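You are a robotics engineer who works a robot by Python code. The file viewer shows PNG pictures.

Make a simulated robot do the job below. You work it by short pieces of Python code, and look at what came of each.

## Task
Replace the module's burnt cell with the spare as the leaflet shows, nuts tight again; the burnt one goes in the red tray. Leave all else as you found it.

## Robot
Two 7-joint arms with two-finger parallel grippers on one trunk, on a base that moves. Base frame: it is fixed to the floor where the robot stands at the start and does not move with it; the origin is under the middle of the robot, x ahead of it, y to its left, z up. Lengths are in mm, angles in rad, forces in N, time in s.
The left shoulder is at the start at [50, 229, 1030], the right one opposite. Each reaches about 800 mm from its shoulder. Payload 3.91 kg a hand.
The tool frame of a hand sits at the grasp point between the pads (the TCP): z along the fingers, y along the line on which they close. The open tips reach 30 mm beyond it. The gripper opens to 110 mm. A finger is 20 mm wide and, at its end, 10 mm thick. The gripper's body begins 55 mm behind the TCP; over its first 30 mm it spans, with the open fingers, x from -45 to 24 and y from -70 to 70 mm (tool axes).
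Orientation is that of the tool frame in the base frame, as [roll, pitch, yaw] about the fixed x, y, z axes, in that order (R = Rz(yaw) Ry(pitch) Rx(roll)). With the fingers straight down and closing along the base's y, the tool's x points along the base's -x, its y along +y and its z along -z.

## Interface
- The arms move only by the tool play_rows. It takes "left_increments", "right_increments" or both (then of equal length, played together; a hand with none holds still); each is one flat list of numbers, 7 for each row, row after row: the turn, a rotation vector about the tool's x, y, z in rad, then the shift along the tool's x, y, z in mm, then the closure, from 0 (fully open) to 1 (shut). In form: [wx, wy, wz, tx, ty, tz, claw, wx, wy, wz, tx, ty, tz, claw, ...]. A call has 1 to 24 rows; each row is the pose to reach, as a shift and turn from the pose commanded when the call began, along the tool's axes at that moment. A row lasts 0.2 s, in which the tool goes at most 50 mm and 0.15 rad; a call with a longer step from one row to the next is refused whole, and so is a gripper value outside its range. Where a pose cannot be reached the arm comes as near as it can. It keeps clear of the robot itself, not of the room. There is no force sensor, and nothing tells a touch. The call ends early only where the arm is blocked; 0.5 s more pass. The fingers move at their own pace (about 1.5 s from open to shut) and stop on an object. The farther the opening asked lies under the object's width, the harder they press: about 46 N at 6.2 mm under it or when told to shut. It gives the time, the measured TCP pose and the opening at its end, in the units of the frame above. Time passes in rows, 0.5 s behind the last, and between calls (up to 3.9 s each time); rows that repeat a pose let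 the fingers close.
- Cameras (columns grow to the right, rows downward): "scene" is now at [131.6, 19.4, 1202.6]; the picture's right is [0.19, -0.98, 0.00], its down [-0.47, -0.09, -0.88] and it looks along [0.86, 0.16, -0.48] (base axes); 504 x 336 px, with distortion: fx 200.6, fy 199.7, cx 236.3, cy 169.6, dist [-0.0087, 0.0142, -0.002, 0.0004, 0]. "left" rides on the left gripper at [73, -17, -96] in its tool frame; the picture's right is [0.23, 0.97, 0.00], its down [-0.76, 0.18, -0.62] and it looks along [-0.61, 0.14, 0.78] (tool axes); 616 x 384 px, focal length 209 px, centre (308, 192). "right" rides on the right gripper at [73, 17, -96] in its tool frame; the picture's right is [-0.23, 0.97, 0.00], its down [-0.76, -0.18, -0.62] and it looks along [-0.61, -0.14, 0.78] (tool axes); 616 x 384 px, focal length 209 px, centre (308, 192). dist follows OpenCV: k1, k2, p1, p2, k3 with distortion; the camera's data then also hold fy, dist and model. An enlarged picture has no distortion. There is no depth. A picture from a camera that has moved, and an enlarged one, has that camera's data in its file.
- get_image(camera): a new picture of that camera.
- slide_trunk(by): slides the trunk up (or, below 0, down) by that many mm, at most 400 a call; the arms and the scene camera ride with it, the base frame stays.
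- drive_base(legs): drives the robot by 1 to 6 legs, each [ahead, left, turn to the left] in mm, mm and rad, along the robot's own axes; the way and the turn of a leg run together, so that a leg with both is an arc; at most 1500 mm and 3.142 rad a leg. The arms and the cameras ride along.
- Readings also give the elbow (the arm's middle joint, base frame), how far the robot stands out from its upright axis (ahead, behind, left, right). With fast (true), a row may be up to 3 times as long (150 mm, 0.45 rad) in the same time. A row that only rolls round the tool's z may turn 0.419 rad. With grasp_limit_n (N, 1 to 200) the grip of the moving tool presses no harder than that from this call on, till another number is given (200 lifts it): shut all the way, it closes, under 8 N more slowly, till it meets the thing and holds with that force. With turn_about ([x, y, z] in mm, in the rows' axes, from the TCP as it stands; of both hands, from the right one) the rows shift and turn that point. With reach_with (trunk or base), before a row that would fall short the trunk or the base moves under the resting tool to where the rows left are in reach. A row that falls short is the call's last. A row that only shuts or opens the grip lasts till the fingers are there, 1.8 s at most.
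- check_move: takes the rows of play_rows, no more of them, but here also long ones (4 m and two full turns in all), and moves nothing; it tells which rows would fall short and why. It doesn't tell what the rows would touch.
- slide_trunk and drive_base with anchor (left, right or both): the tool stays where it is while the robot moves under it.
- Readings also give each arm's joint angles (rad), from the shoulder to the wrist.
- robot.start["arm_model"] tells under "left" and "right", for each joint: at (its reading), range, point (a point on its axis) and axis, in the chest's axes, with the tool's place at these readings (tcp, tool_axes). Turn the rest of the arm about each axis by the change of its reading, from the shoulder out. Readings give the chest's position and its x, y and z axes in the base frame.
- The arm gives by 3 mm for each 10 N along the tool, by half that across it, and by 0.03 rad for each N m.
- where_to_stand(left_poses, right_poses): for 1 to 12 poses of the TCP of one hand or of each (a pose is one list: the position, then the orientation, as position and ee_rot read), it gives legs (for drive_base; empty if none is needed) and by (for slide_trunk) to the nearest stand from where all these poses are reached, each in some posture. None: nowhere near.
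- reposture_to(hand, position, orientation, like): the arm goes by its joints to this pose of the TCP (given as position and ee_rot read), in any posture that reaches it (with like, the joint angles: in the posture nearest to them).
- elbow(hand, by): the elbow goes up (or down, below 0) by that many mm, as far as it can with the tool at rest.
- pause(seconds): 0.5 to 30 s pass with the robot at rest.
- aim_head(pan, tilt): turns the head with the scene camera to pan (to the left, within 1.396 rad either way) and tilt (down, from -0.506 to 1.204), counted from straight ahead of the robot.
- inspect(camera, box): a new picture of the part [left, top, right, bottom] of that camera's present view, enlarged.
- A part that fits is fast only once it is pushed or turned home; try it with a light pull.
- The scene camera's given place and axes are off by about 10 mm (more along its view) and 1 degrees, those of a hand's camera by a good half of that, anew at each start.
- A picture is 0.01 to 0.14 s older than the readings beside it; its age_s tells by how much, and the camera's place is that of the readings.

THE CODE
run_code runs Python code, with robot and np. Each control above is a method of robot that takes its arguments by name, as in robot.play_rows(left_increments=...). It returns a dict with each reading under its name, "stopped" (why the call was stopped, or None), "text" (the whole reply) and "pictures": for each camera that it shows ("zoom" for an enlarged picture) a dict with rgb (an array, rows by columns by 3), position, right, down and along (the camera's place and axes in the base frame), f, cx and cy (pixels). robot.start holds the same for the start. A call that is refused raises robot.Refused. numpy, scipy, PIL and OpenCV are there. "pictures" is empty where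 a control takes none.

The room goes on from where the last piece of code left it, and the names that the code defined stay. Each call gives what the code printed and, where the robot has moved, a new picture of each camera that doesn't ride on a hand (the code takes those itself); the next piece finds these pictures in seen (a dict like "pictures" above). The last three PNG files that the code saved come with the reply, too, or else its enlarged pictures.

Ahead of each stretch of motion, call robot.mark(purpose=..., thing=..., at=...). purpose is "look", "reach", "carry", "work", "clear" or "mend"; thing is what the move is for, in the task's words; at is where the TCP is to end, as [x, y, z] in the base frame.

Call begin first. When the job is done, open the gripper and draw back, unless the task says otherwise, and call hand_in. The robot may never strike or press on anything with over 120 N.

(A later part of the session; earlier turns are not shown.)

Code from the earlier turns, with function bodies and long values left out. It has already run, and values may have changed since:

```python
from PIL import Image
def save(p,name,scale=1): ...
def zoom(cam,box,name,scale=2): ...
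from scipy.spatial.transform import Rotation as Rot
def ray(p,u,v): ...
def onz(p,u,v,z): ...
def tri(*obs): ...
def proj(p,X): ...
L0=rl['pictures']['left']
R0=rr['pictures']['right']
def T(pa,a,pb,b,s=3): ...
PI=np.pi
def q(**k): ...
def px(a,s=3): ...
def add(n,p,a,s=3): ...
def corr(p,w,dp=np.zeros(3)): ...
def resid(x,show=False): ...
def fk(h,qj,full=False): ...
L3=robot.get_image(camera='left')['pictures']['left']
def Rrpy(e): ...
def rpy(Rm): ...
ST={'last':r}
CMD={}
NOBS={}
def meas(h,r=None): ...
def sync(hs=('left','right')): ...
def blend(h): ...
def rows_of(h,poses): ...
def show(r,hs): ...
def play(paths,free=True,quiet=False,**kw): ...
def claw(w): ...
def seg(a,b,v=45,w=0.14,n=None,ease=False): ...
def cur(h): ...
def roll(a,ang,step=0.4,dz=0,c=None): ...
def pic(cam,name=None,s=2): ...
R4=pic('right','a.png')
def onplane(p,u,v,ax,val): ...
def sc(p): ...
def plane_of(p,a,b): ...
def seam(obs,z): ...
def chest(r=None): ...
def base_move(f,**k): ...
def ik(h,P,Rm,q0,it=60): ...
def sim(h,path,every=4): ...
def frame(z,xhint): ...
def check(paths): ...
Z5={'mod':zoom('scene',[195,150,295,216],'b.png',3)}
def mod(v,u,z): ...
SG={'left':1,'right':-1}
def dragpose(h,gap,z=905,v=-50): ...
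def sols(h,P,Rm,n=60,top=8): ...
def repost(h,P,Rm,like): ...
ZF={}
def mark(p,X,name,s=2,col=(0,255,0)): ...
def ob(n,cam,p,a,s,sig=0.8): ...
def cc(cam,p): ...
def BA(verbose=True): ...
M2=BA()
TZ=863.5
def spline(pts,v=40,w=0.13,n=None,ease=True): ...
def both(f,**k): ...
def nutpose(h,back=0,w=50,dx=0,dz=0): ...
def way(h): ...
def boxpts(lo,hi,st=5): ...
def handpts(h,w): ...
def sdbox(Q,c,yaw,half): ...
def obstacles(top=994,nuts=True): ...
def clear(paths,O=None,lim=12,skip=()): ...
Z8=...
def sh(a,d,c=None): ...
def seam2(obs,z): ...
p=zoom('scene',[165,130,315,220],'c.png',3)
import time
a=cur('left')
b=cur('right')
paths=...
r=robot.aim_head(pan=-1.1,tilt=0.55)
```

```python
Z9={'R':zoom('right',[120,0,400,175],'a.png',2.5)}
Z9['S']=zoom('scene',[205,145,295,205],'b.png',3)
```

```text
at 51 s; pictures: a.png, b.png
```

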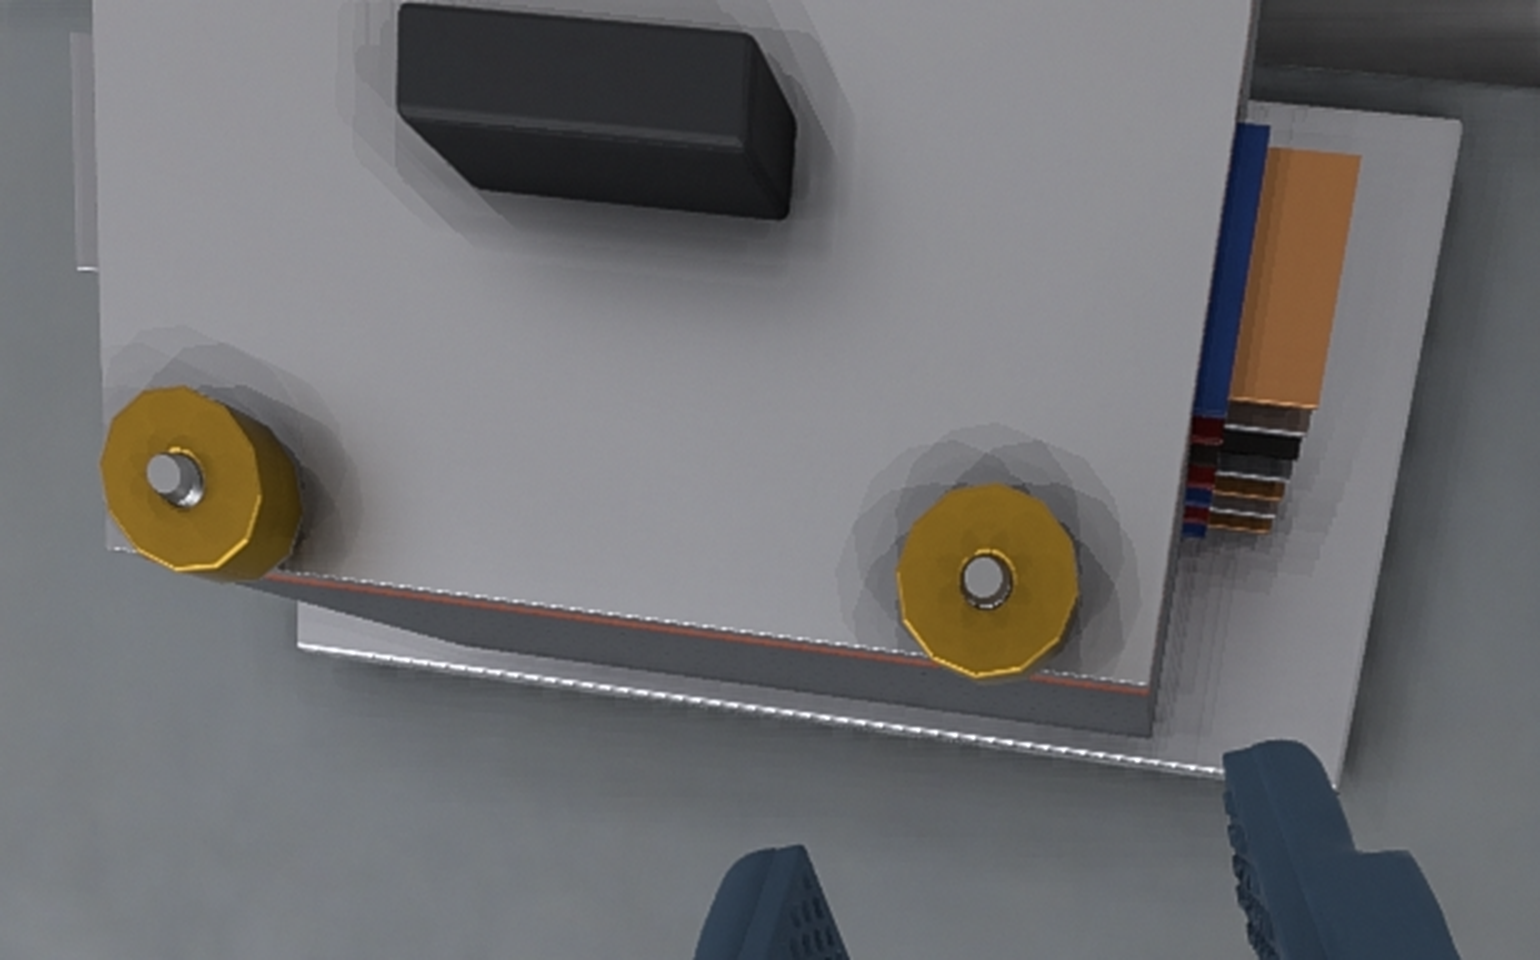

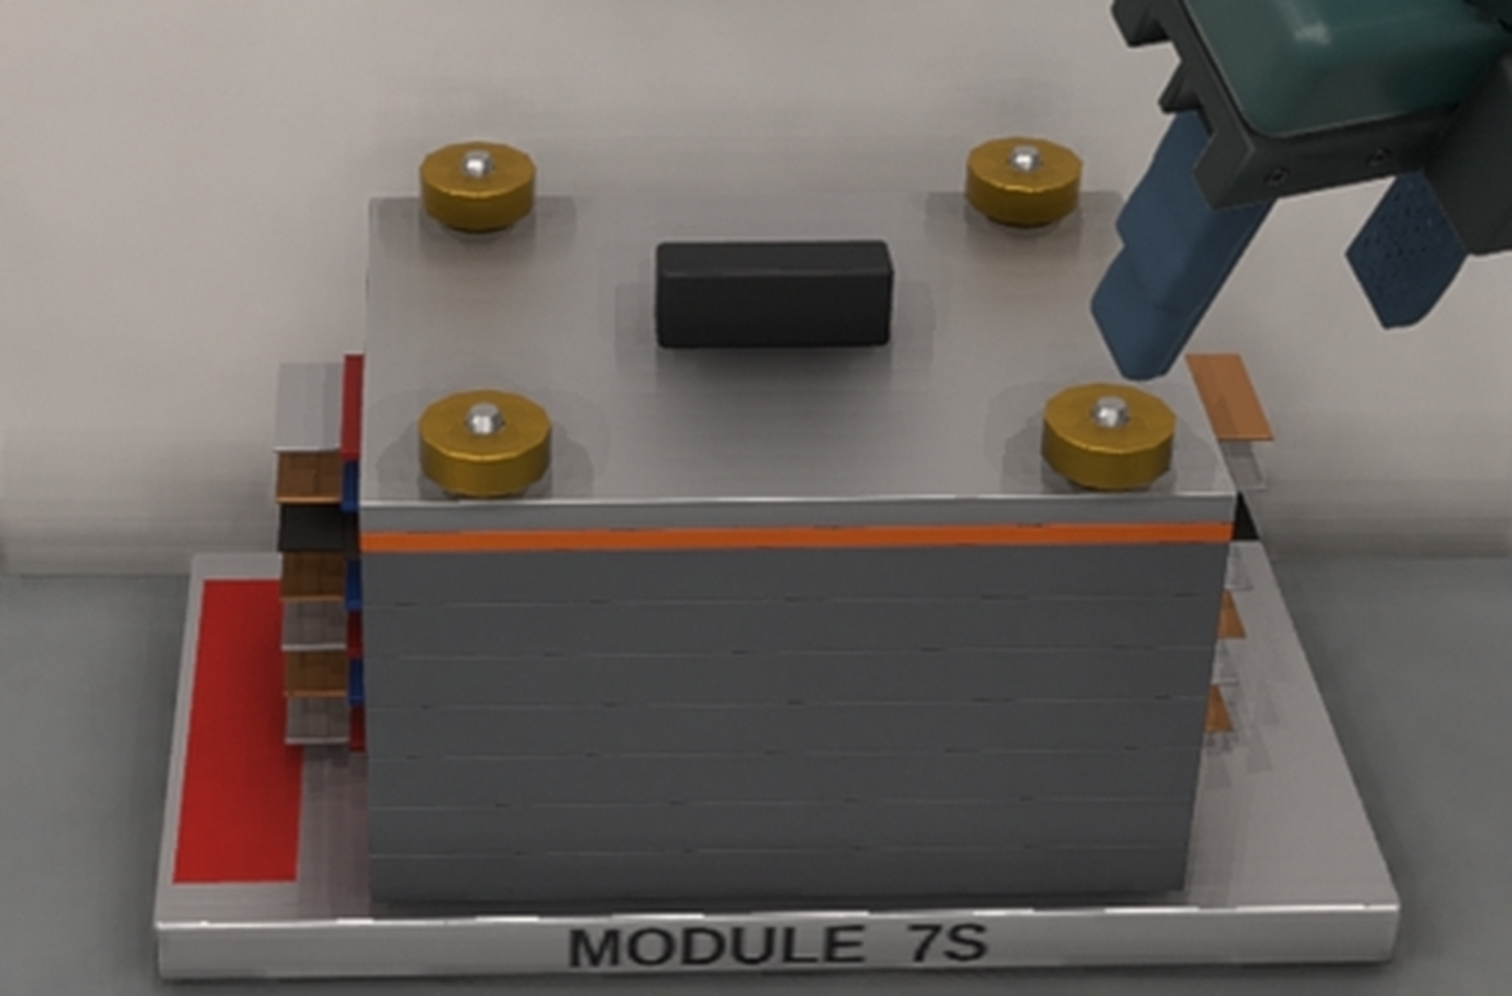

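```python
for k,a in dict(topFL=(532,745),topBL=(278,68),topFR=(1217,522),tabL=(171,664),tabLb=(109,473),baseFRtop=(1069,706),redBL=(75,540),plFL=(379,884),plBL=(121,130)).items(): ob(k,'left',Z8['L'],a,2.5,1.2 if k[:2] in('pl','ba') else .7)
for k,a in dict(topFR=(879,715),topBR=(1167,29),topFL=(196,471),tabR=(1253,648),tabRb=(1326,457),baseFLtop=(357,668),plFR=(1031,864),plBR=(1327,101)).items(): ob(k,'right',Z8['R'],a,2.5,1.2 if k[:2] in('pl','ba') else .7)
for k,a in dict(topFR=(982,577),topFL=(164,473),tabR=(1318,406),tabRb=(1361,156),tabL=(78,269),tabLb=(71,33),baseFLtop=(298,647),plFR=(1148,686),plFL=(106,548),stackFRbot=(1151,736)).items(): ob(k,'right',Z9['R'],a,2.5,1.2 if k[:2] in('pl','ba') else .7)
for k,a in dict(topBL=(478,156),topBR=(1026,152),topFL=(484,410),topFR=(1111,403),plBL=(369,198),plFL=(361,503),plFR=(1236,494),orFL=(361,551),orFR=(1232,541),tabL=(274,450),tabLb=(279,364),tabR=(1273,439),tabRb=(1240,355),redFL=(174,882),redBL=(203,580),baseFLtop=(156,923),baseFRtop=(1400,907),stackFLbot=(372,900),stackFRbot=(1184,890)).items(): ob(k,'scene',Z9['S'],a,3)
for k,a in dict(topBL=(386,206),topBR=(933,216),topFL=(332,484),topFR=(966,496)).items(): ob(k,'scene',Z5['mod'],a,3)
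M3=BA()
for k,v in M3.items():
    if k[:2] in('to','pl','or','ta','ba','st'):print(k,v)
```

```text
scene [0.1, -0.18, -0.36] [-5.7  0.2  8.7]
left [0.28, 0.13, 0.08] [0.6 0.5 0.7]
right [-0.17, 0.31, 0.08] [-1.   1.   4.8]
rms 0.37223045700170476 fing [ 0.5 -0.4  0.2  1.5  0.  -0.5 -1.   1.4  0.3 -0.9  1.2  1.1 -1.1 -1.4 -1.   0.9]
baseFLbot [1121.1    3.9  862.3]
baseFLtop [1122.6    4.2  877.9]
baseFRtop [1117.5 -293.1  877.7]
orFL [1127.7  -46.7  980.1]
orFR [1123.9 -242.1  980.1]
plBL [1273.1  -49.6  992.3]
plBR [1269.6 -244.5  992.5]
plFL [1127.9  -46.8  992.3]
plFR [1124.  -241.8  992.6]
stackFLbot [1128.   -47.   878.6]
stackFRbot [1124.4 -242.3  879.2]
tabL [1181.3  -25.6  973.6]
tabLb [1221.   -26.3  973.8]
tabR [1176.9 -265.1  973.6]
tabRb [1216.5 -265.9  973.7]
topBL [1261.4  -76.8 1009.9]
topBR [1260.1 -216.8 1009.1]
topFL [1138.3  -74.7 1009.6]
topFR [1135.5 -214.1 1009.7]
at 51 s; pictures: none, as the robot has not moved
```

```python
MC=np.array([1198.8,-145.6,0]);MY=np.radians(-1.1);TZ=862.5;PT=992.6;RT=1009.6
ROD={'FL':mod(-62,70,0),'FR':mod(-62,-70,0),'BL':mod(62,70,0),'BR':mod(62,-70,0)}
print(ROD)
def Rz(a): return Rot.from_rotvec([0,0,a]).as_matrix()
def npose(xy,ztip,head,w,tilt=0.):
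    """tool on a nut's axis; head: direction of the camera side; ztip: height of the fingers' lowest edge"""
    hd=np.array([np.cos(head),np.sin(head),0]);d=hd*np.sin(tilt)-np.array([0,0,np.cos(tilt)])
    Rm=frame(d,hd)
    off=-10+12.5*min(1,tilt/np.radians(45))
    corner=np.array([xy[0],xy[1],ztip])+hd*off
    return (corner-30*d+10*Rm[:,0],Rm,claw(w))
def spline2(pts,v=40,w=0.3,ease=True,n=None):
    from scipy.interpolate import PchipInterpolator
    from scipy.spatial.transform import Slerp
    P=np.array([p[0] for p in pts],float);Rr=Rot.from_matrix([p[1] for p in pts]);C=np.array([p[2] for p in pts])
    d=np.maximum(np.linalg.norm(np.diff(P,axis=0),axis=1)/v,(Rr[:-1].inv()*Rr[1:]).magnitude()/w);d=np.maximum(d,1e-3)
    t=np.r_[0,np.cumsum(d)];fP=PchipInterpolator(t,P);fR=Slerp(t,Rr)
    n0=n or max(1,int(np.ceil(t[-1]*1.1)))
    s_=np.arange(0,n0+1)/n0
    if ease: s_=0.4*s_+0.6*s_*s_*(3-2*s_)
    tt=np.clip(s_*t[-1],0,t[-1]);Q=fP(tt);Rq=fR(tt)
    return [(Q[i],Rq[i].as_matrix(),float(np.interp(tt[i],t,C))) for i in range(1,n0+1)]
def checkf(paths):
    try:
        r=robot.check_move(**{h+'_increments':rows_of(h,v[:24]) for h,v in paths.items()});print(r['text'])
    except robot.Refused as e: print('refused',e)
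h0=np.radians(-125)
path=spline2([cur('right'),npose(ROD['FR']+[-15,-5,0],1045,np.radians(-60),48,np.radians(8)),npose(ROD['FR'],1020,h0,48)])
sim('right',path,2);clear({'right':path});checkf({'right':path})
```

```text
{'FL': array([1138.2,  -74.4,    0. ]), 'FR': array([1135.5, -214.4,    0. ]), 'BL': array([1262.1,  -76.8,    0. ]), 'BR': array([1259.4, -216.8,    0. ])}
right 0 [1083.6 -233.8 1085. ] [2.15, 2.21, -1.69, 1.83, -2.0, 1.56, 0.43] elb [ 768.5 -402.9 1135.8] 
right 2 [1100.1 -225.5 1082.9] [2.17, 2.05, -1.76, 1.7, -2.05, 1.7, 0.93] elb [ 807.5 -381.1 1156. ] 
right 4 [1116.8 -218.4 1077.4] [2.22, 1.86, -1.88, 1.43, -1.97, 1.83, 1.49] elb [ 848.1 -347.3 1183.1] 
right 6 [1128.1 -215.6 1067.4] [2.27, 1.78, -1.97, 1.26, -1.87, 1.82, 2.06] elb [ 861.4 -332.3 1193.2] 
right 8 [1134.3 -214.5 1054.3] [2.3, 1.78, -2.03, 1.2, -1.81, 1.77, 2.51] elb [ 863.  -329.9 1192.7] 
right 9 [1135.5 -214.4 1050. ] [2.31, 1.78, -2.04, 1.18, -1.8, 1.75, 2.65] elb [ 862.5 -330.4 1191.3] 
clearance {}
every row is in reach
at 51 s; pictures: scene
```

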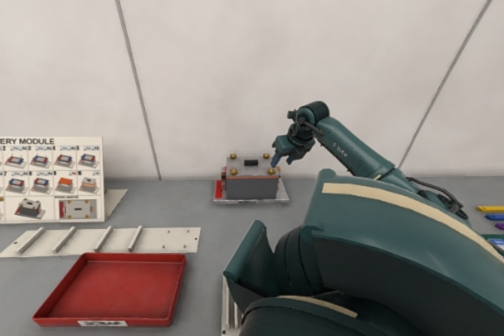

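```python
h0=np.radians(-132)
g=npose(ROD['FR'],PT+2.8,h0,44)
path=spline2([cur('right'),npose(ROD['FR']+[-15,-5,0],1045,np.radians(-60),48,np.radians(8)),npose(ROD['FR'],1020,h0,44),g])
robot.mark(purpose='reach',thing='front right nut',at=[float(v) for v in g[0]])
r=play({'right':path},fast=True)
def ring(xy,z,rad,n=24): return np.array([[xy[0]+rad*np.cos(t),xy[1]+rad*np.sin(t),z] for t in np.arange(n)*2*PI/n])
def nutview(k,name='a.png',box=[250,105,370,180]):
    p=robot.inspect(camera='right',box=box)['pictures']['zoom']
    mark(cc('right',p),np.r_[ring(ROD[k],PT+13,15),[[ROD[k][0],ROD[k][1],RT]]],name,1.5);return p
N0=nutview('FR');pic('right','b.png',1.5);zoom('scene',[235,135,305,182],'c.png',2);
```

```text
right t 54.0 pos [1135.9 -216.6 1023.4] err [ 0.4 -2.2 -2. ] rerr [-4.  1. -1.] open 44.2 q [2.26, 1.79, -2.1, 1.18, -1.76, 1.66, 2.78]
at 54 s; pictures: scene, a.png, b.png, c.png
```

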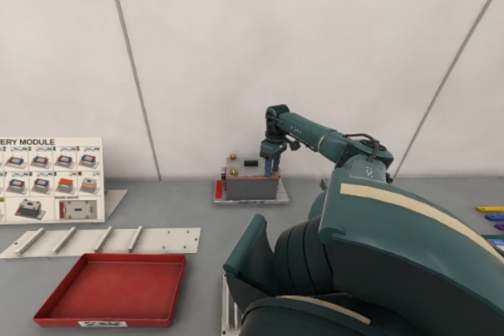

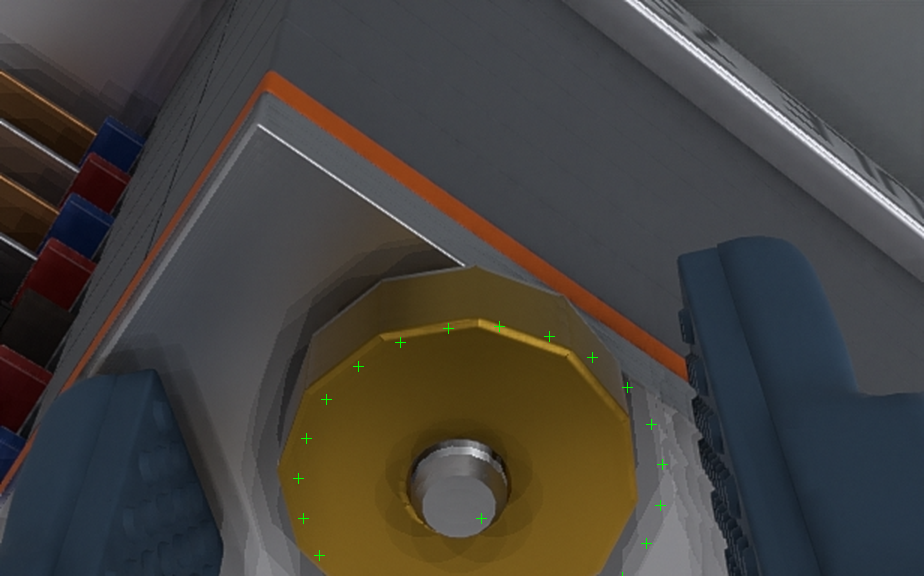

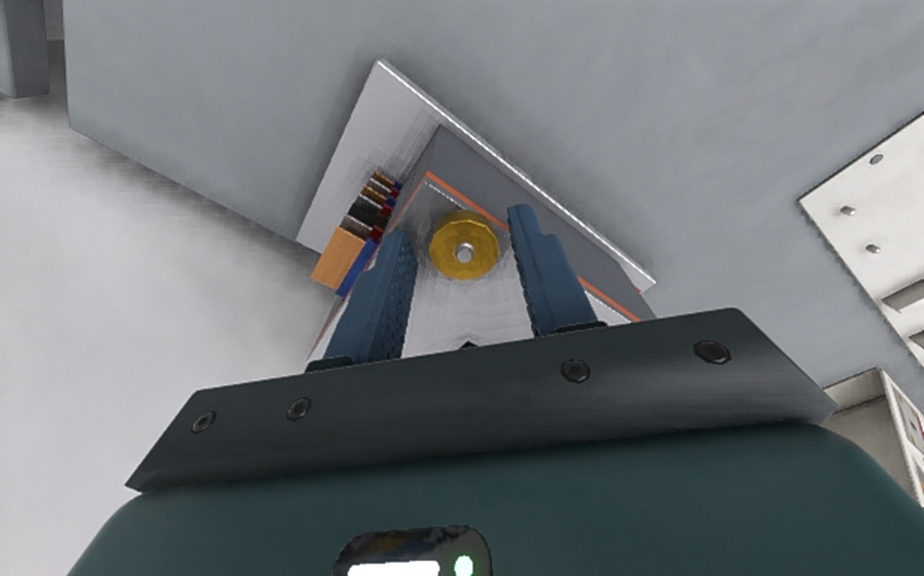

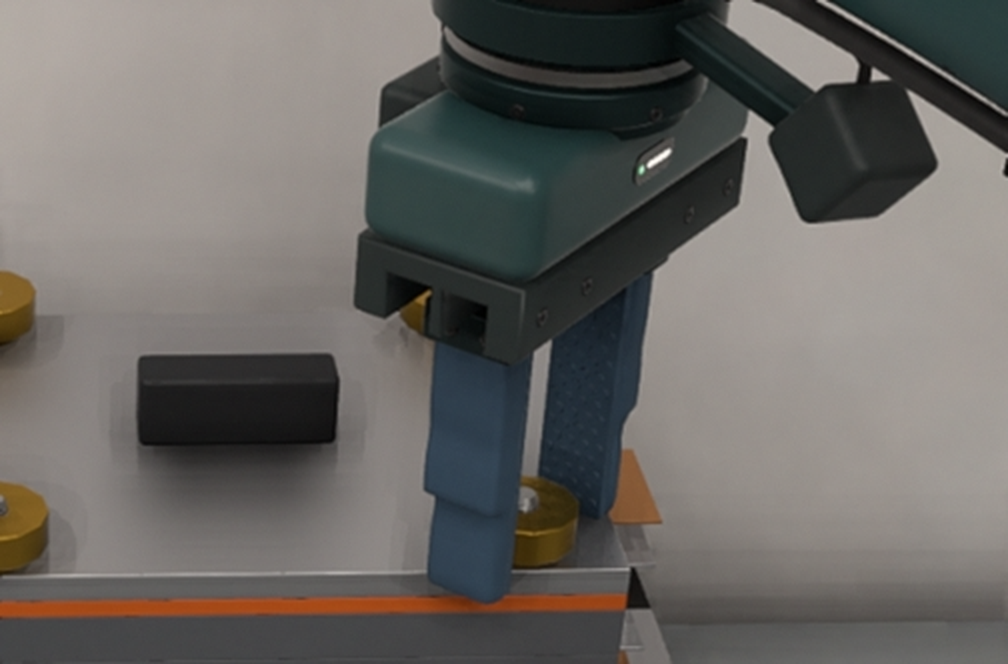

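```python
MOUNT={}
for h,p in (('left',L0),('right',R0)):
    P=np.array(robot.start[h+'_position']);Rm=Rrpy(robot.start[h+'_ee_rot'])
    MOUNT[h]=(Rm.T@(p['position']-P),Rm.T@np.c_[p['right'],p['down'],p['along']])
    print(np.round(MOUNT[h][0],2).tolist(),np.round(MOUNT[h][1],4).tolist())
P,Rm=meas('right');print(np.round(Rm.T@(N0['position']-P),2).tolist(),np.round(Rm.T@np.c_[N0['right'],N0['down'],N0['along']],4).tolist())
def at(h,p,pose=None):
    """calibrated camera of picture p, with the tool at pose (default: commanded)"""
    P,Rm=(pose or CMD[h])[:2];q_=dict(p);q_['position']=P+Rm@MOUNT[h][0];q_['right'],q_['down'],q_['along']=(Rm@MOUNT[h][1]).T
    return cc(h,q_)
c=at('right',N0)
print(CMD['right'][0],onz(c,*px((459,512),1.5),RT),onz(c,*px((258,124),1.5),PT),M3['plFR'],onz(c,*px((270,70),1.5),980.1),M3['orFR'])
print(onz(c,*px((278,468),1.5),PT+13),onz(c,*px((637,498),1.5),PT+13))
```

```text
[70.87, -17.99, -96.58] [[0.2254, -0.7609, -0.6085], [0.9742, 0.1771, 0.1394], [0.0017, -0.6242, 0.7812]]
[74.31, 17.2, -95.81] [[-0.2276, -0.7607, -0.6079], [0.9737, -0.1788, -0.141], [-0.0014, -0.6239, 0.7815]]
[72.25, 16.62, -97.84] [[-0.2272, -0.7626, -0.6057], [0.9738, -0.1771, -0.1423], [0.0013, -0.6222, 0.7828]]
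[1135.7 -215.5 1024.4] [1133.6 -216.2 1009.6] [1122.  -243.3  992.6] [1124.  -241.8  992.6] [1122.  -243.4  980.1] [1123.9 -242.1  980.1]
[1140.6 -229.1 1005.6] [1126.2 -203.4 1005.6]
at 54 s; pictures: none, as the robot has not moved
```

```python
for h,sg in SG.items():
    A_=np.c_[[0.2267*sg,0.9739,0],[-0.7614,0.1773*sg,-0.6234],[-0.6074,0.1414*sg,0.7818]];U,_,Vt=np.linalg.svd(A_)
    MOUNT[h]=(np.array([73.,-17*sg,-96]),U@Vt)
def intool(h,p):
    q_=dict(p);q_['position']=MOUNT[h][0];q_['right'],q_['down'],q_['along']=MOUNT[h][1].T;return q_
FING=[]
for p,a,X,s_,h in [(ZF['L1'],(638,245),(10,-55,30),2,'left'),(ZF['L1'],(647,568),(-10,-55,30),2,'left'),(ZF['L2'],(560,236),(10,55,30),2,'left'),(ZF['L2'],(420,494),(-10,55,30),2,'left'),
   (ZF['R'],(247,467),(10,-55,30),2.5,'right'),(ZF['R'],(314,587),(-10,-55,30),2.5,'right'),(ZF['R'],(1161,271),(10,55,30),2.5,'right'),(ZF['R'],(1158,421),(-10,55,30),2.5,'right')]:
    X=np.array(X,float)*[0.96,1,1]
    FING.append((h,intool(h,p),X)+px(a,s_))
for k,a in dict(topFR=(459,512),plFR=(258,124),orFR=(270,70)).items(): ob(k,'right',N0,a,1.5,2)
M3=BA()
for k,v in M3.items():
    if k[:2] in('to','pl','or','ba','st'):print(k,v)
c=at('right',N0)
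print(CMD['right'][0],onz(c,*px((459,512),1.5),M3['topFR'][2]),onz(c,*px((258,124),1.5),M3['plFR'][2]))
ct=cc('right',intool('right',N0))
print('finger corner',onz(ct,*px((678,256),1.5),30),onz(ct,*px((156,368),1.5),30))
```

```text
scene [0.12, -0.13, -0.32] [-5.5  0.2  9.2]
left [0.19, 0.03, 0.07] [ 1.9 -1.3  1.8]
right [-0.12, 0.23, 0.08] [0.3 2.4 4.3]
rms 0.364003452304431 fing [ 0.7  0.4  0.5 -0.  -0.4 -0.2 -0.4 -0.2  0.4  0.1  0.3  0.5 -0.4  0.  -0.2  0.3]
baseFLbot [1121.3    3.   862.6]
baseFLtop [1122.8    3.3  878.2]
baseFRtop [1117.4 -293.8  877.9]
orFL [1128.   -47.7  980.3]
orFR [1123.7 -242.9  980.3]
plBL [1273.   -50.7  992.6]
plBR [1269.4 -245.5  992.7]
plFL [1128.1  -47.7  992.5]
plFR [1123.8 -242.7  992.8]
stackFLbot [1128.2  -48.   878.9]
stackFRbot [1124.4 -243.1  879.4]
topBL [1261.3  -78.  1010.2]
topBR [1260.  -217.8 1009.2]
topFL [1138.3  -75.7 1009.9]
topFR [1135.5 -215.1 1009.8]
[1135.7 -215.5 1024.4] [1135.  -213.7 1009.8] [1123.3 -241.2  992.8]
finger corner [ 9.5 22.7 30. ] [  9.6 -22.5  30. ]
at 54 s; pictures: none, as the robot has not moved
```

```python
MC=np.array([1198.8,-146.5,0]);PT=992.7;RT=1009.8
ROD={'FL':mod(-61.8,70,0),'FR':mod(-61.8,-69.8,0),'BL':mod(61.8,70,0),'BR':mod(61.8,-69.8,0)}
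def blend(h):
    NOBS[h]+=1;a=max(1/NOBS[h],0.12);P,Rm=CMD[h];Pm,Rmm=meas(h)
    CMD[h]=(P+a*(Pm-P),Rm@Rot.from_rotvec(a*Rot.from_matrix(Rm.T@Rmm).as_rotvec()).as_matrix())
CMD['right']=(np.array([1136.2,-216.8,1024.4]),CMD['right'][1]);NOBS['right']=6
g=npose(ROD['FR'],PT+2.8,h0,44)
robot.mark(purpose='work',thing='front right nut',at=[float(v) for v in g[0]])
r=play({'right':[g,sh(g,[0,0,0],1.0)]},free=False)
BOX=[250,125,370,200]
N1=robot.inspect(camera='right',box=BOX)['pictures']['zoom'];save(N1,'a.png',1.5)
r=play({'right':roll(cur('right'),-1.2,step=0.2)},free=False)
N2=robot.inspect(camera='right',box=BOX)['pictures']['zoom'];save(N2,'b.png',1.5)
```

```text
right t 54.8 pos [1136.3 -214.3 1025.8] err [0.6 0.8 0.3] rerr [ 2.  1. -2.] open 28.7 q [2.26, 1.79, -2.1, 1.18, -1.76, 1.66, 2.78]
right t 56.4 pos [1134.9 -214.  1025.5] err [-0.8  1.1  0. ] rerr [-4.  3. -1.] open 28.7 q [2.2, 1.78, -2.05, 1.19, -1.74, 1.66, 1.58]
at 56 s; pictures: scene, a.png, b.png
```

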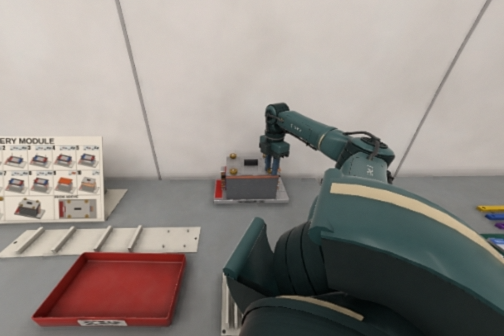

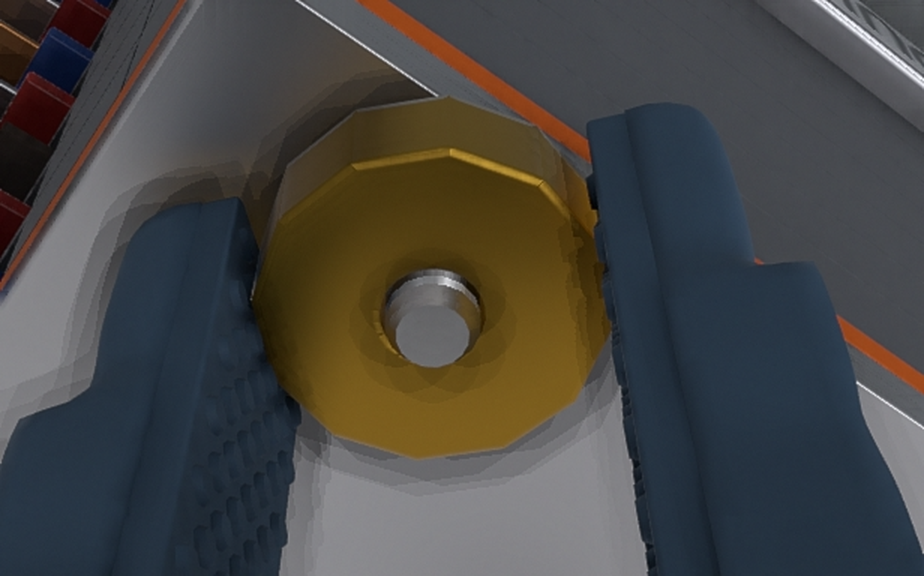

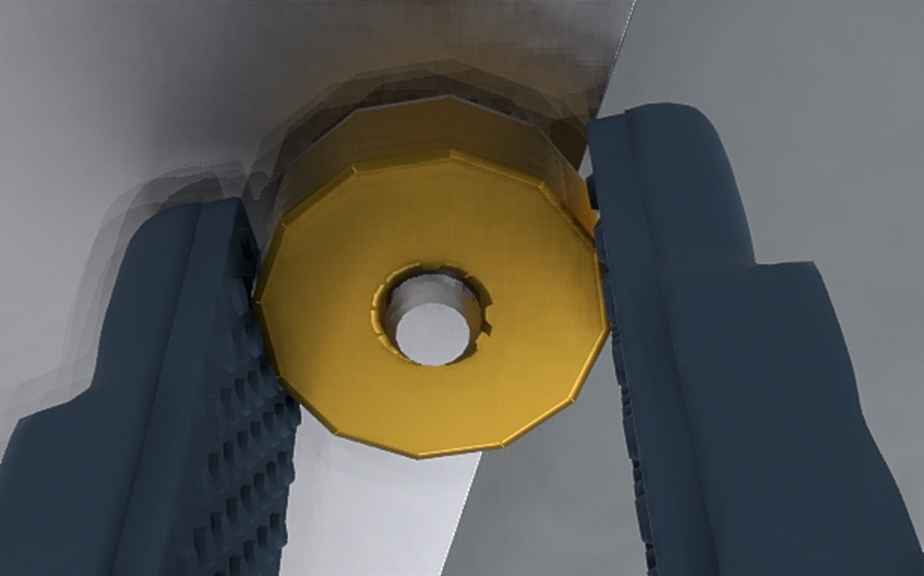

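```python
r=play({'right':roll(cur('right'),-4.4,step=0.4)},free=False)
N3=robot.inspect(camera='right',box=BOX)['pictures']['zoom'];save(N3,'b.png',1.5)
zoom('scene',[245,150,295,183],'c.png',2);
```

```text
right t 59.0 pos [1136.  -214.2 1027.1] err [0.3 0.9 1.6] rerr [ 1. -2. -2.] open 28.7 q [2.14, 1.78, -2.01, 1.19, -1.72, 1.64, -2.82]
at 59 s; pictures: scene, b.png, c.png
```

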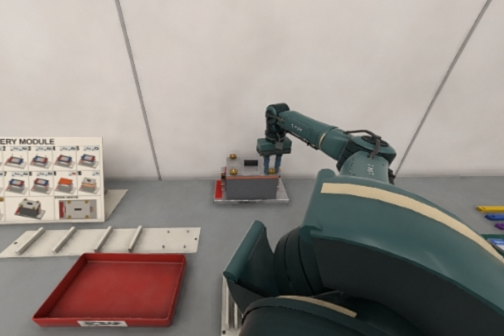

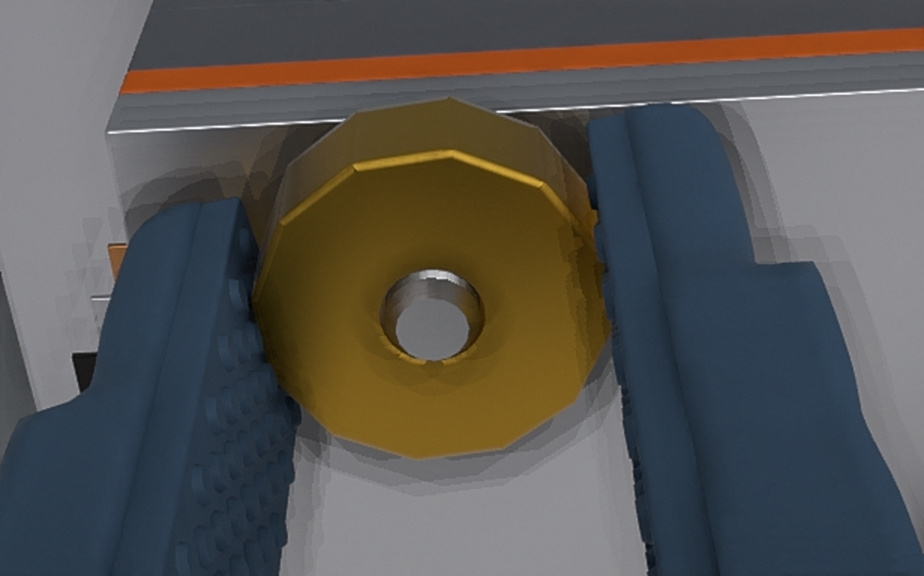

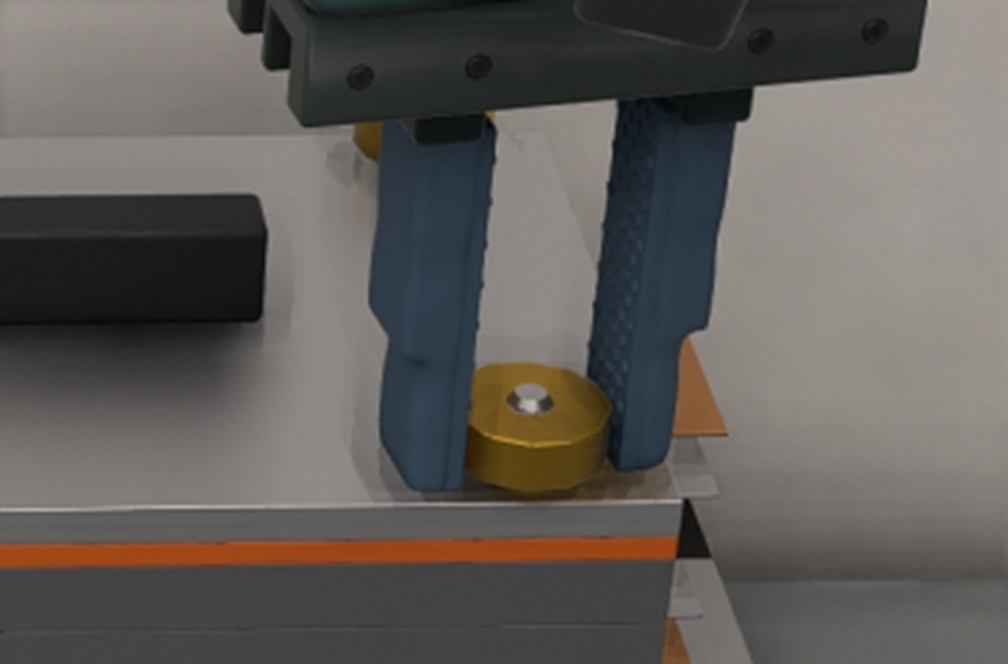

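```python
PITCH=1.25
NUT={k:0. for k in ROD}   # radians unscrewed
NUT['FR']=5.6
def rise(k): return NUT[k]/(2*PI)*PITCH
def nstroke(k,ang,h_start,pull=0.,ztip=None,quiet=False):
    """open, wind to heading h_start, close, turn by ang (+ = anticlockwise from above)"""
    a=cur('right');z=PT+2.8+rise(k)
    x=a[1][:,0];hn=np.arctan2(x[1],x[0])
    back=HEAD[0]-h_start;n=int(np.ceil(abs(back)/0.44))
    rows=[sh(a,[0,0,0],claw(39))]
    g=npose(ROD[k],z,h_start,39)
    for i in range(1,n+1):
        q_=npose(ROD[k],z,HEAD[0]-back*i/n,39);rows.append((a[0]+(g[0]-a[0])*min(1,2*i/n),q_[1],q_[2]))
    rows.append(sh(g,[0,0,0],1.0))
    play({'right':rows},free=False,quiet=True,fast=True);HEAD[0]=h_start
    return nturn(k,ang,pull,quiet)
def nturn(k,ang,pull=0.,quiet=False,step=0.44):
    n=int(np.ceil(abs(ang)/step));z=cur('right')[0][2]-30;z1=PT+2.8+rise(k)+ang/(2*PI)*PITCH+pull
    rows=[npose(ROD[k],z+(z1-z)*i/n,HEAD[0]+ang*i/n,0) for i in range(1,n+1)]
    r=play({'right':rows},free=False,quiet=quiet,fast=True);HEAD[0]+=ang;NUT[k]+=ang
    return r
HEAD=[h0+5.6]
t0=time.time()
r=nstroke('FR',5.6,h0,pull=2)
print(time.time()-t0)
N4=robot.inspect(camera='right',box=BOX)['pictures']['zoom'];save(N4,'b.png',1.5)
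```

```text
right t 65.6 pos [1136.7 -214.6 1027.3] err [ 1.   0.5 -2.4] rerr [ 0. -4.  1.] open 28.7 q [2.1, 1.77, -1.97, 1.18, -1.72, 1.64, -2.82]
17.56178879737854
at 66 s; pictures: scene, b.png
```

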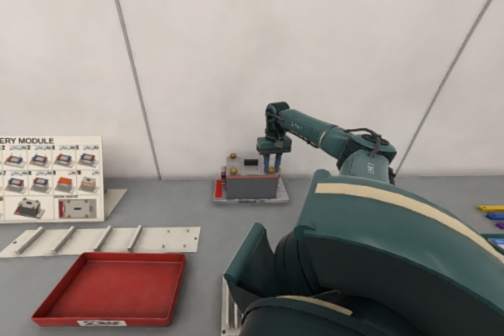

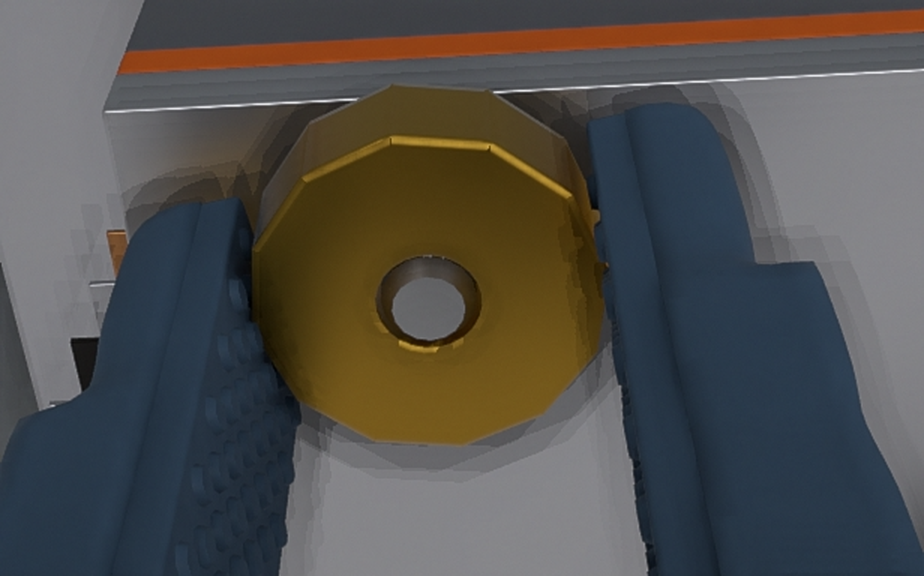

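```python
def nstroke(k,ang,h_start,pull=0.,quiet=False):
    a=cur('right');z=PT+2.8+rise(k)
    back=HEAD[0]-h_start;n=int(np.ceil(abs(back)/0.44))
    g=npose(ROD[k],z,h_start,39)
    rows=[(np.r_[a[0][:2],g[0][2]],a[1],a[2]),(np.r_[a[0][:2],g[0][2]],a[1],claw(39))]
    rows+=[npose(ROD[k],z,HEAD[0]-back*i/n,39) for i in range(1,n+1)]
    rows+=[sh(g,[0,0,0],claw(35)),sh(g,[0,0,0],1.0)]
    play({'right':rows},free=False,quiet=True,fast=True);HEAD[0]=h_start
    return nturn(k,ang,pull,quiet)
def zerr(): return meas('right')[0][2]-CMD['right'][0][2]
ims=[]
for i in range(3):
    r=nstroke('FR',5.6,h0,pull=3.5)
    ims.append(robot.inspect(camera='right',box=BOX)['pictures']['zoom']['rgb']);print(NUT['FR']/2/PI)
    if zerr()>-1.7: break
Image.fromarray(np.hstack(ims)).save('a.png')
```

```text
right t 72.4 pos [1137.3 -214.8 1029.9] err [ 1.6  0.3 -2.4] rerr [-4. -3. -2.] open 28.7 q [2.14, 1.78, -1.99, 1.19, -1.73, 1.65, -2.82]
2.6738030439438414
right t 79.4 pos [1137.5 -214.4 1030.7] err [ 1.8  0.7 -2.8] rerr [-6. -4. -1.] open 28.4 q [2.09, 1.77, -1.96, 1.19, -1.72, 1.65, -2.81]
3.5650707252584555
right t 86.3 pos [1135.9 -213.3 1033.5] err [ 0.2  1.8 -1.1] rerr [-6. -1.  2.] open 27.0 q [2.13, 1.77, -1.98, 1.18, -1.73, 1.66, -2.82]
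4.45633840657307
at 86 s; pictures: scene, a.png
```

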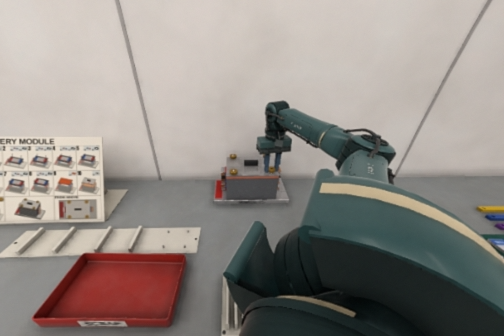

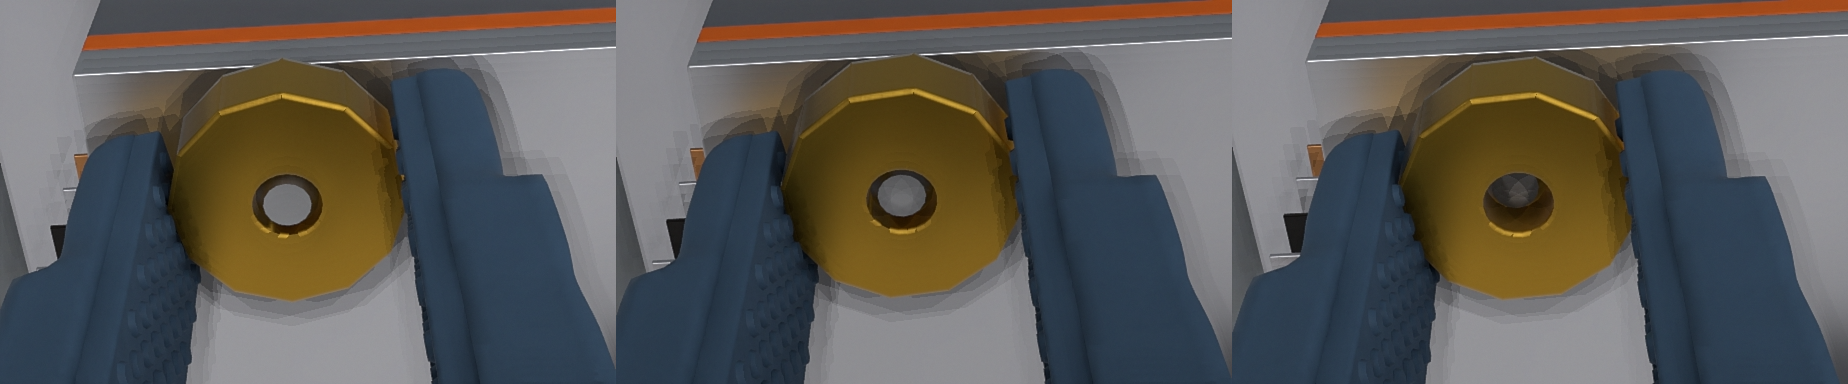

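```python
a=cur('right')
r=play({'right':seg(a,sh(a,[0,0,5]),n=2)},free=False)
N5=robot.inspect(camera='right',box=BOX)['pictures']['zoom'];save(N5,'b.png',1.5)
zoom('scene',[245,150,295,183],'c.png',2);
```

```text
right t 87.1 pos [1136.5 -212.3 1038.3] err [ 0.8  2.8 -1.3] rerr [-4.  1.  0.] open 27.0 q [2.13, 1.77, -1.97, 1.18, -1.73, 1.68, -2.82]
at 87 s; pictures: scene, b.png, c.png
```

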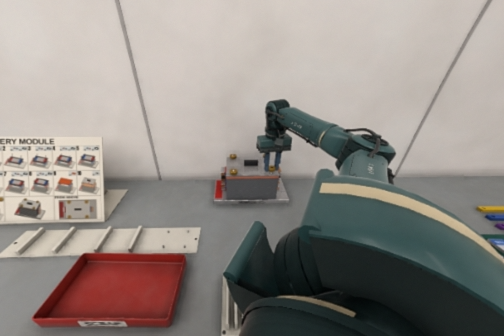

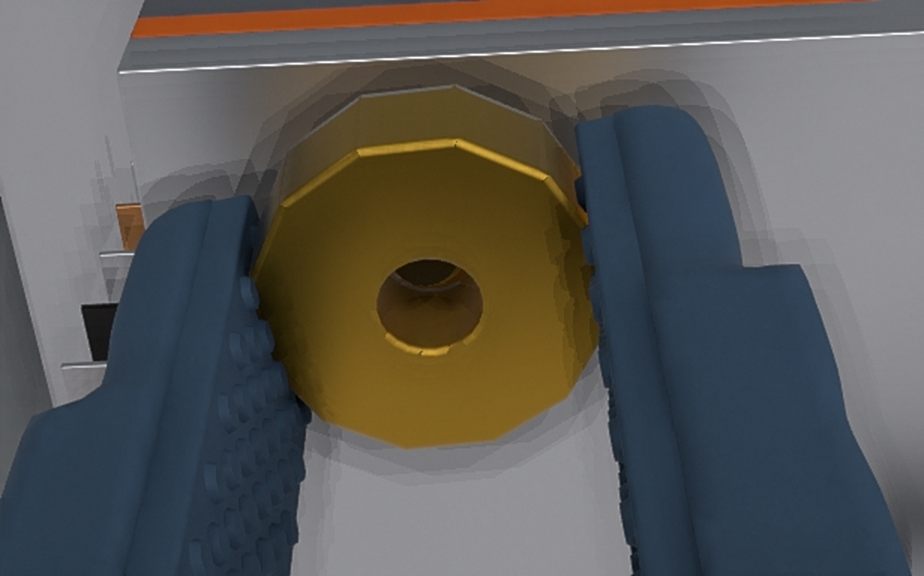

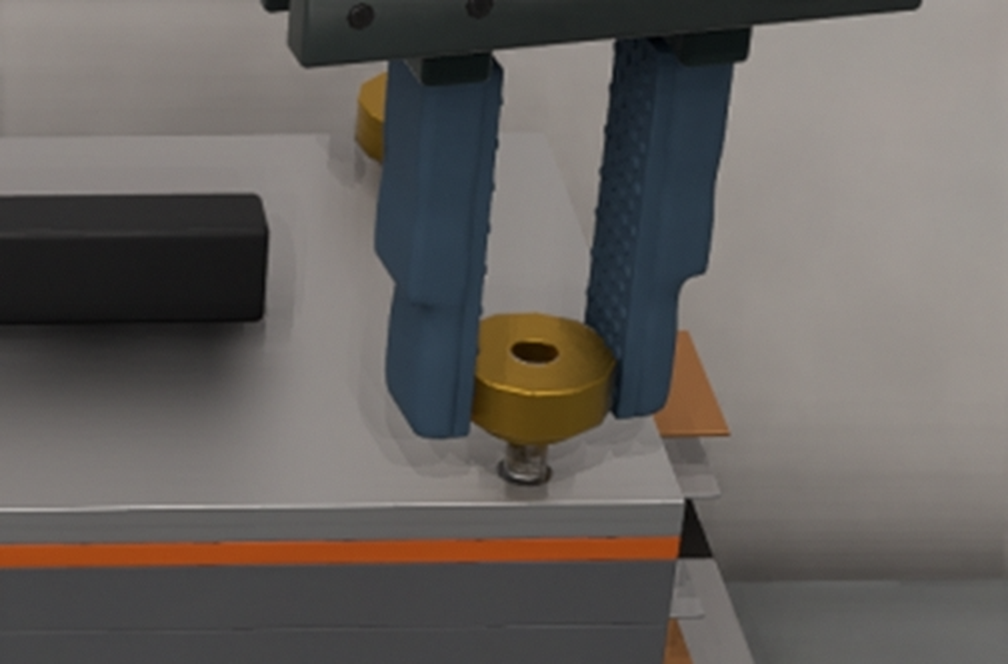

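```python
PARK={'FR':np.array([1030,-215,0.]),'FL':np.array([1030,-85,0.]),'BR':np.array([965,-215,0.]),'BL':np.array([965,-85,0.])}
a=cur('right');hh=HEAD[0];hp=np.radians(70)
g=npose(PARK['FR'],TZ+3.0,hp,0)
path=spline2([a,npose(ROD['FR'],1022,hh-0.1,0),npose(PARK['FR']+[35,0,0],1015,hh-1.0,0),npose(PARK['FR'],930,hp+0.2,0),npose(PARK['FR'],880,hp,0)],v=35)+seg(npose(PARK['FR'],880,hp,0),g,n=3)
sim('right',path,3);clear({'right':path});checkf({'right':path})
robot.mark(purpose='carry',thing='front right nut',at=[float(v) for v in g[0]])
r=play({'right':path},fast=True)
save(robot.inspect(camera='right',box=BOX)['pictures']['zoom'],'a.png',1.5)
zoom('scene',[215,170,315,236],'c.png',2);
```

```text
right 0 [1135.3 -215.1 1052. ] [2.15, 1.77, -1.93, 1.19, -1.75, 1.72, -2.68] elb [ 862.1 -333.6 1201. ] 
right 3 [1066.  -215.  1045.3] [2.18, 2.0, -1.87, 1.58, -1.81, 1.83, -1.68] elb [ 820.1 -372.4 1163.4] 
right 6 [1030.  -215.   954.7] [2.23, 2.16, -2.1, 1.7, -1.91, 1.66, -0.72] elb [ 784.6 -387.7 1125.5] 
right 9 [1030.  -215.   905.2] [2.28, 2.18, -2.26, 1.65, -1.96, 1.54, -0.56] elb [ 781.9 -383.9 1113.4] 
right 11 [1030.  -215.   895.5] [2.29, 2.18, -2.29, 1.63, -1.97, 1.51, -0.57] elb [ 781.9 -382.9 1111.5] 
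clearance {('right', 'fingers', 'table'): (3.0, 11)}
every row is in reach
right t 89.9 pos [1029.8 -213.6  896.5] err [-0.2  1.4  1. ] rerr [ 0.  4. -2.] open 27.0 q [2.1, 2.09, -2.25, 1.63, -1.84, 1.38, -0.51]
at 90 s; pictures: scene, a.png, c.png
```

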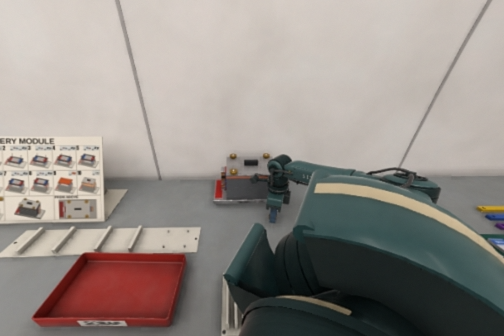

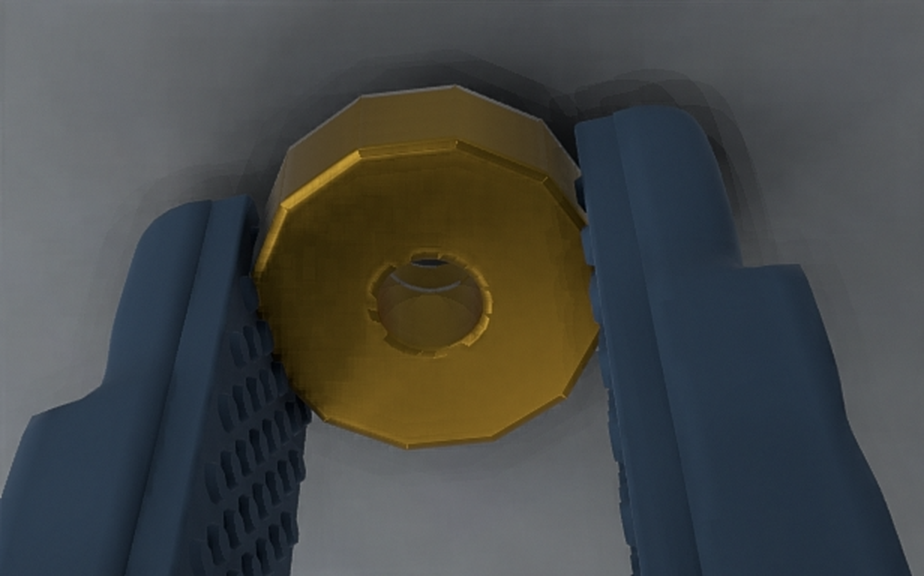

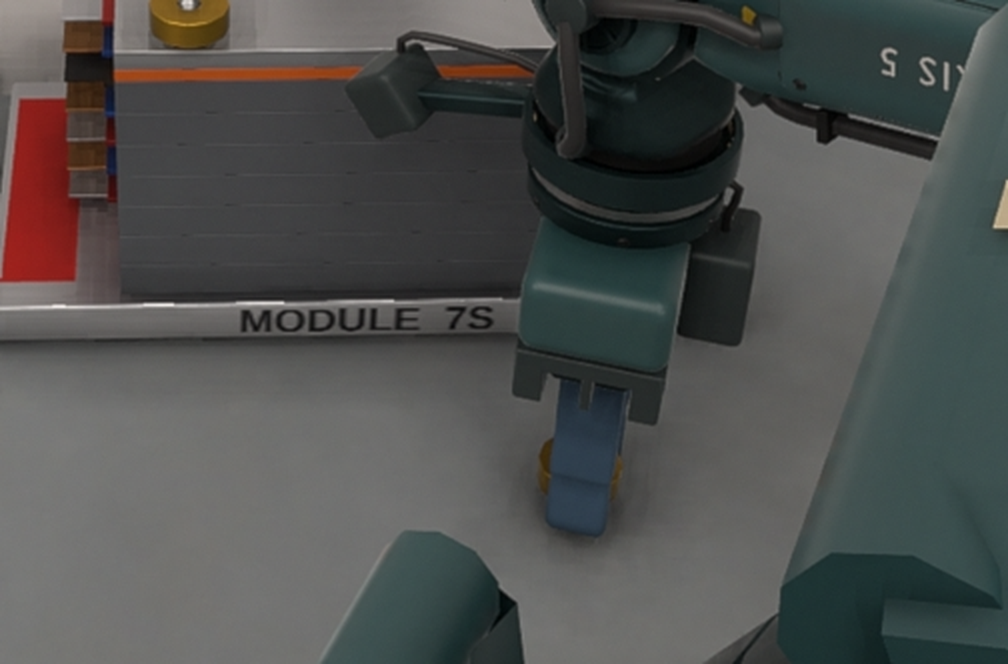

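```python
a=cur('right');h0L=np.radians(-118)
robot.mark(purpose='clear',thing='front right nut',at=[1030,-215,960])
r=play({'right':[sh(a,[0,0,0],claw(44))]},quiet=True)
PK={'FR':robot.inspect(camera='right',box=BOX)['pictures']['zoom']};PKpose={'FR':CMD['right']}
g=npose(ROD['FL'],PT+2.8,h0L,42)
path=spline2([cur('right'),npose(PARK['FR'],930,hp-0.1,44),npose(PARK['FR']+[15,50,0],1010,np.radians(-15),44),npose(ROD['FL']+[-10,-10,0],1028,np.radians(-100),44),npose(ROD['FL'],1015,h0L,42),g],v=40,w=0.33)
sim('right',path,3);clear({'right':path});checkf({'right':path})
robot.mark(purpose='reach',thing='front left nut',at=[float(v) for v in g[0]])
r=play({'right':path},fast=True)
def nutview(k,name='a.png'):
    p=robot.inspect(camera='right',box=BOX)['pictures']['zoom']
    mark(at('right',p),np.r_[ring(ROD[k],PT+13+rise(k),15),[[ROD[k][0],ROD[k][1],RT]]],name,1.5);return p
N0=nutview('FL');save(PK['FR'],'b.png',1)
```

```text
right 0 [1030.  -214.9  917.6] [2.08, 2.1, -2.17, 1.66, -1.83, 1.45, -0.49] elb [ 790.9 -392.  1150.3] 
right 3 [1032.2 -206.1  996.3] [2.1, 2.09, -1.95, 1.73, -1.81, 1.69, 0.07] elb [ 796.  -389.3 1154.2] 
right 6 [1051.6 -154.7 1044.2] [2.21, 1.91, -1.97, 1.66, -1.76, 1.8, 1.3] elb [ 837.5 -356.  1171.1] 
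right 9 [1119.1  -93.8 1057.6] [2.23, 1.57, -2.17, 1.29, -1.59, 1.63, 2.32] elb [ 890.3 -288.  1230.9] 
right 12 [1138.4  -75.3 1025.5] [2.11, 1.45, -2.25, 1.16, -1.46, 1.46, 2.79] elb [ 902.3 -259.  1245.5] 
clearance {('right', 'fingers', 'stack'): (1.5, 12)}
right hand would fall short: row 12, 13 (row 12: joint 7 at its end (1 is at the shoulder); short by 1.0 mm and 0.471 rad; another posture of the arm reaches the last pose; with reach_with the robot looks for a place from which the rows are in reach)
right t 93.8 pos [1138.1  -73.4 1025.5] err [-0.3  1.9  0. ] rerr [ 5. -4. -4.] open 41.8 q [1.97, 1.46, -2.09, 1.17, -1.48, 1.47, 2.8]
at 94 s; pictures: scene, a.png, b.png
```

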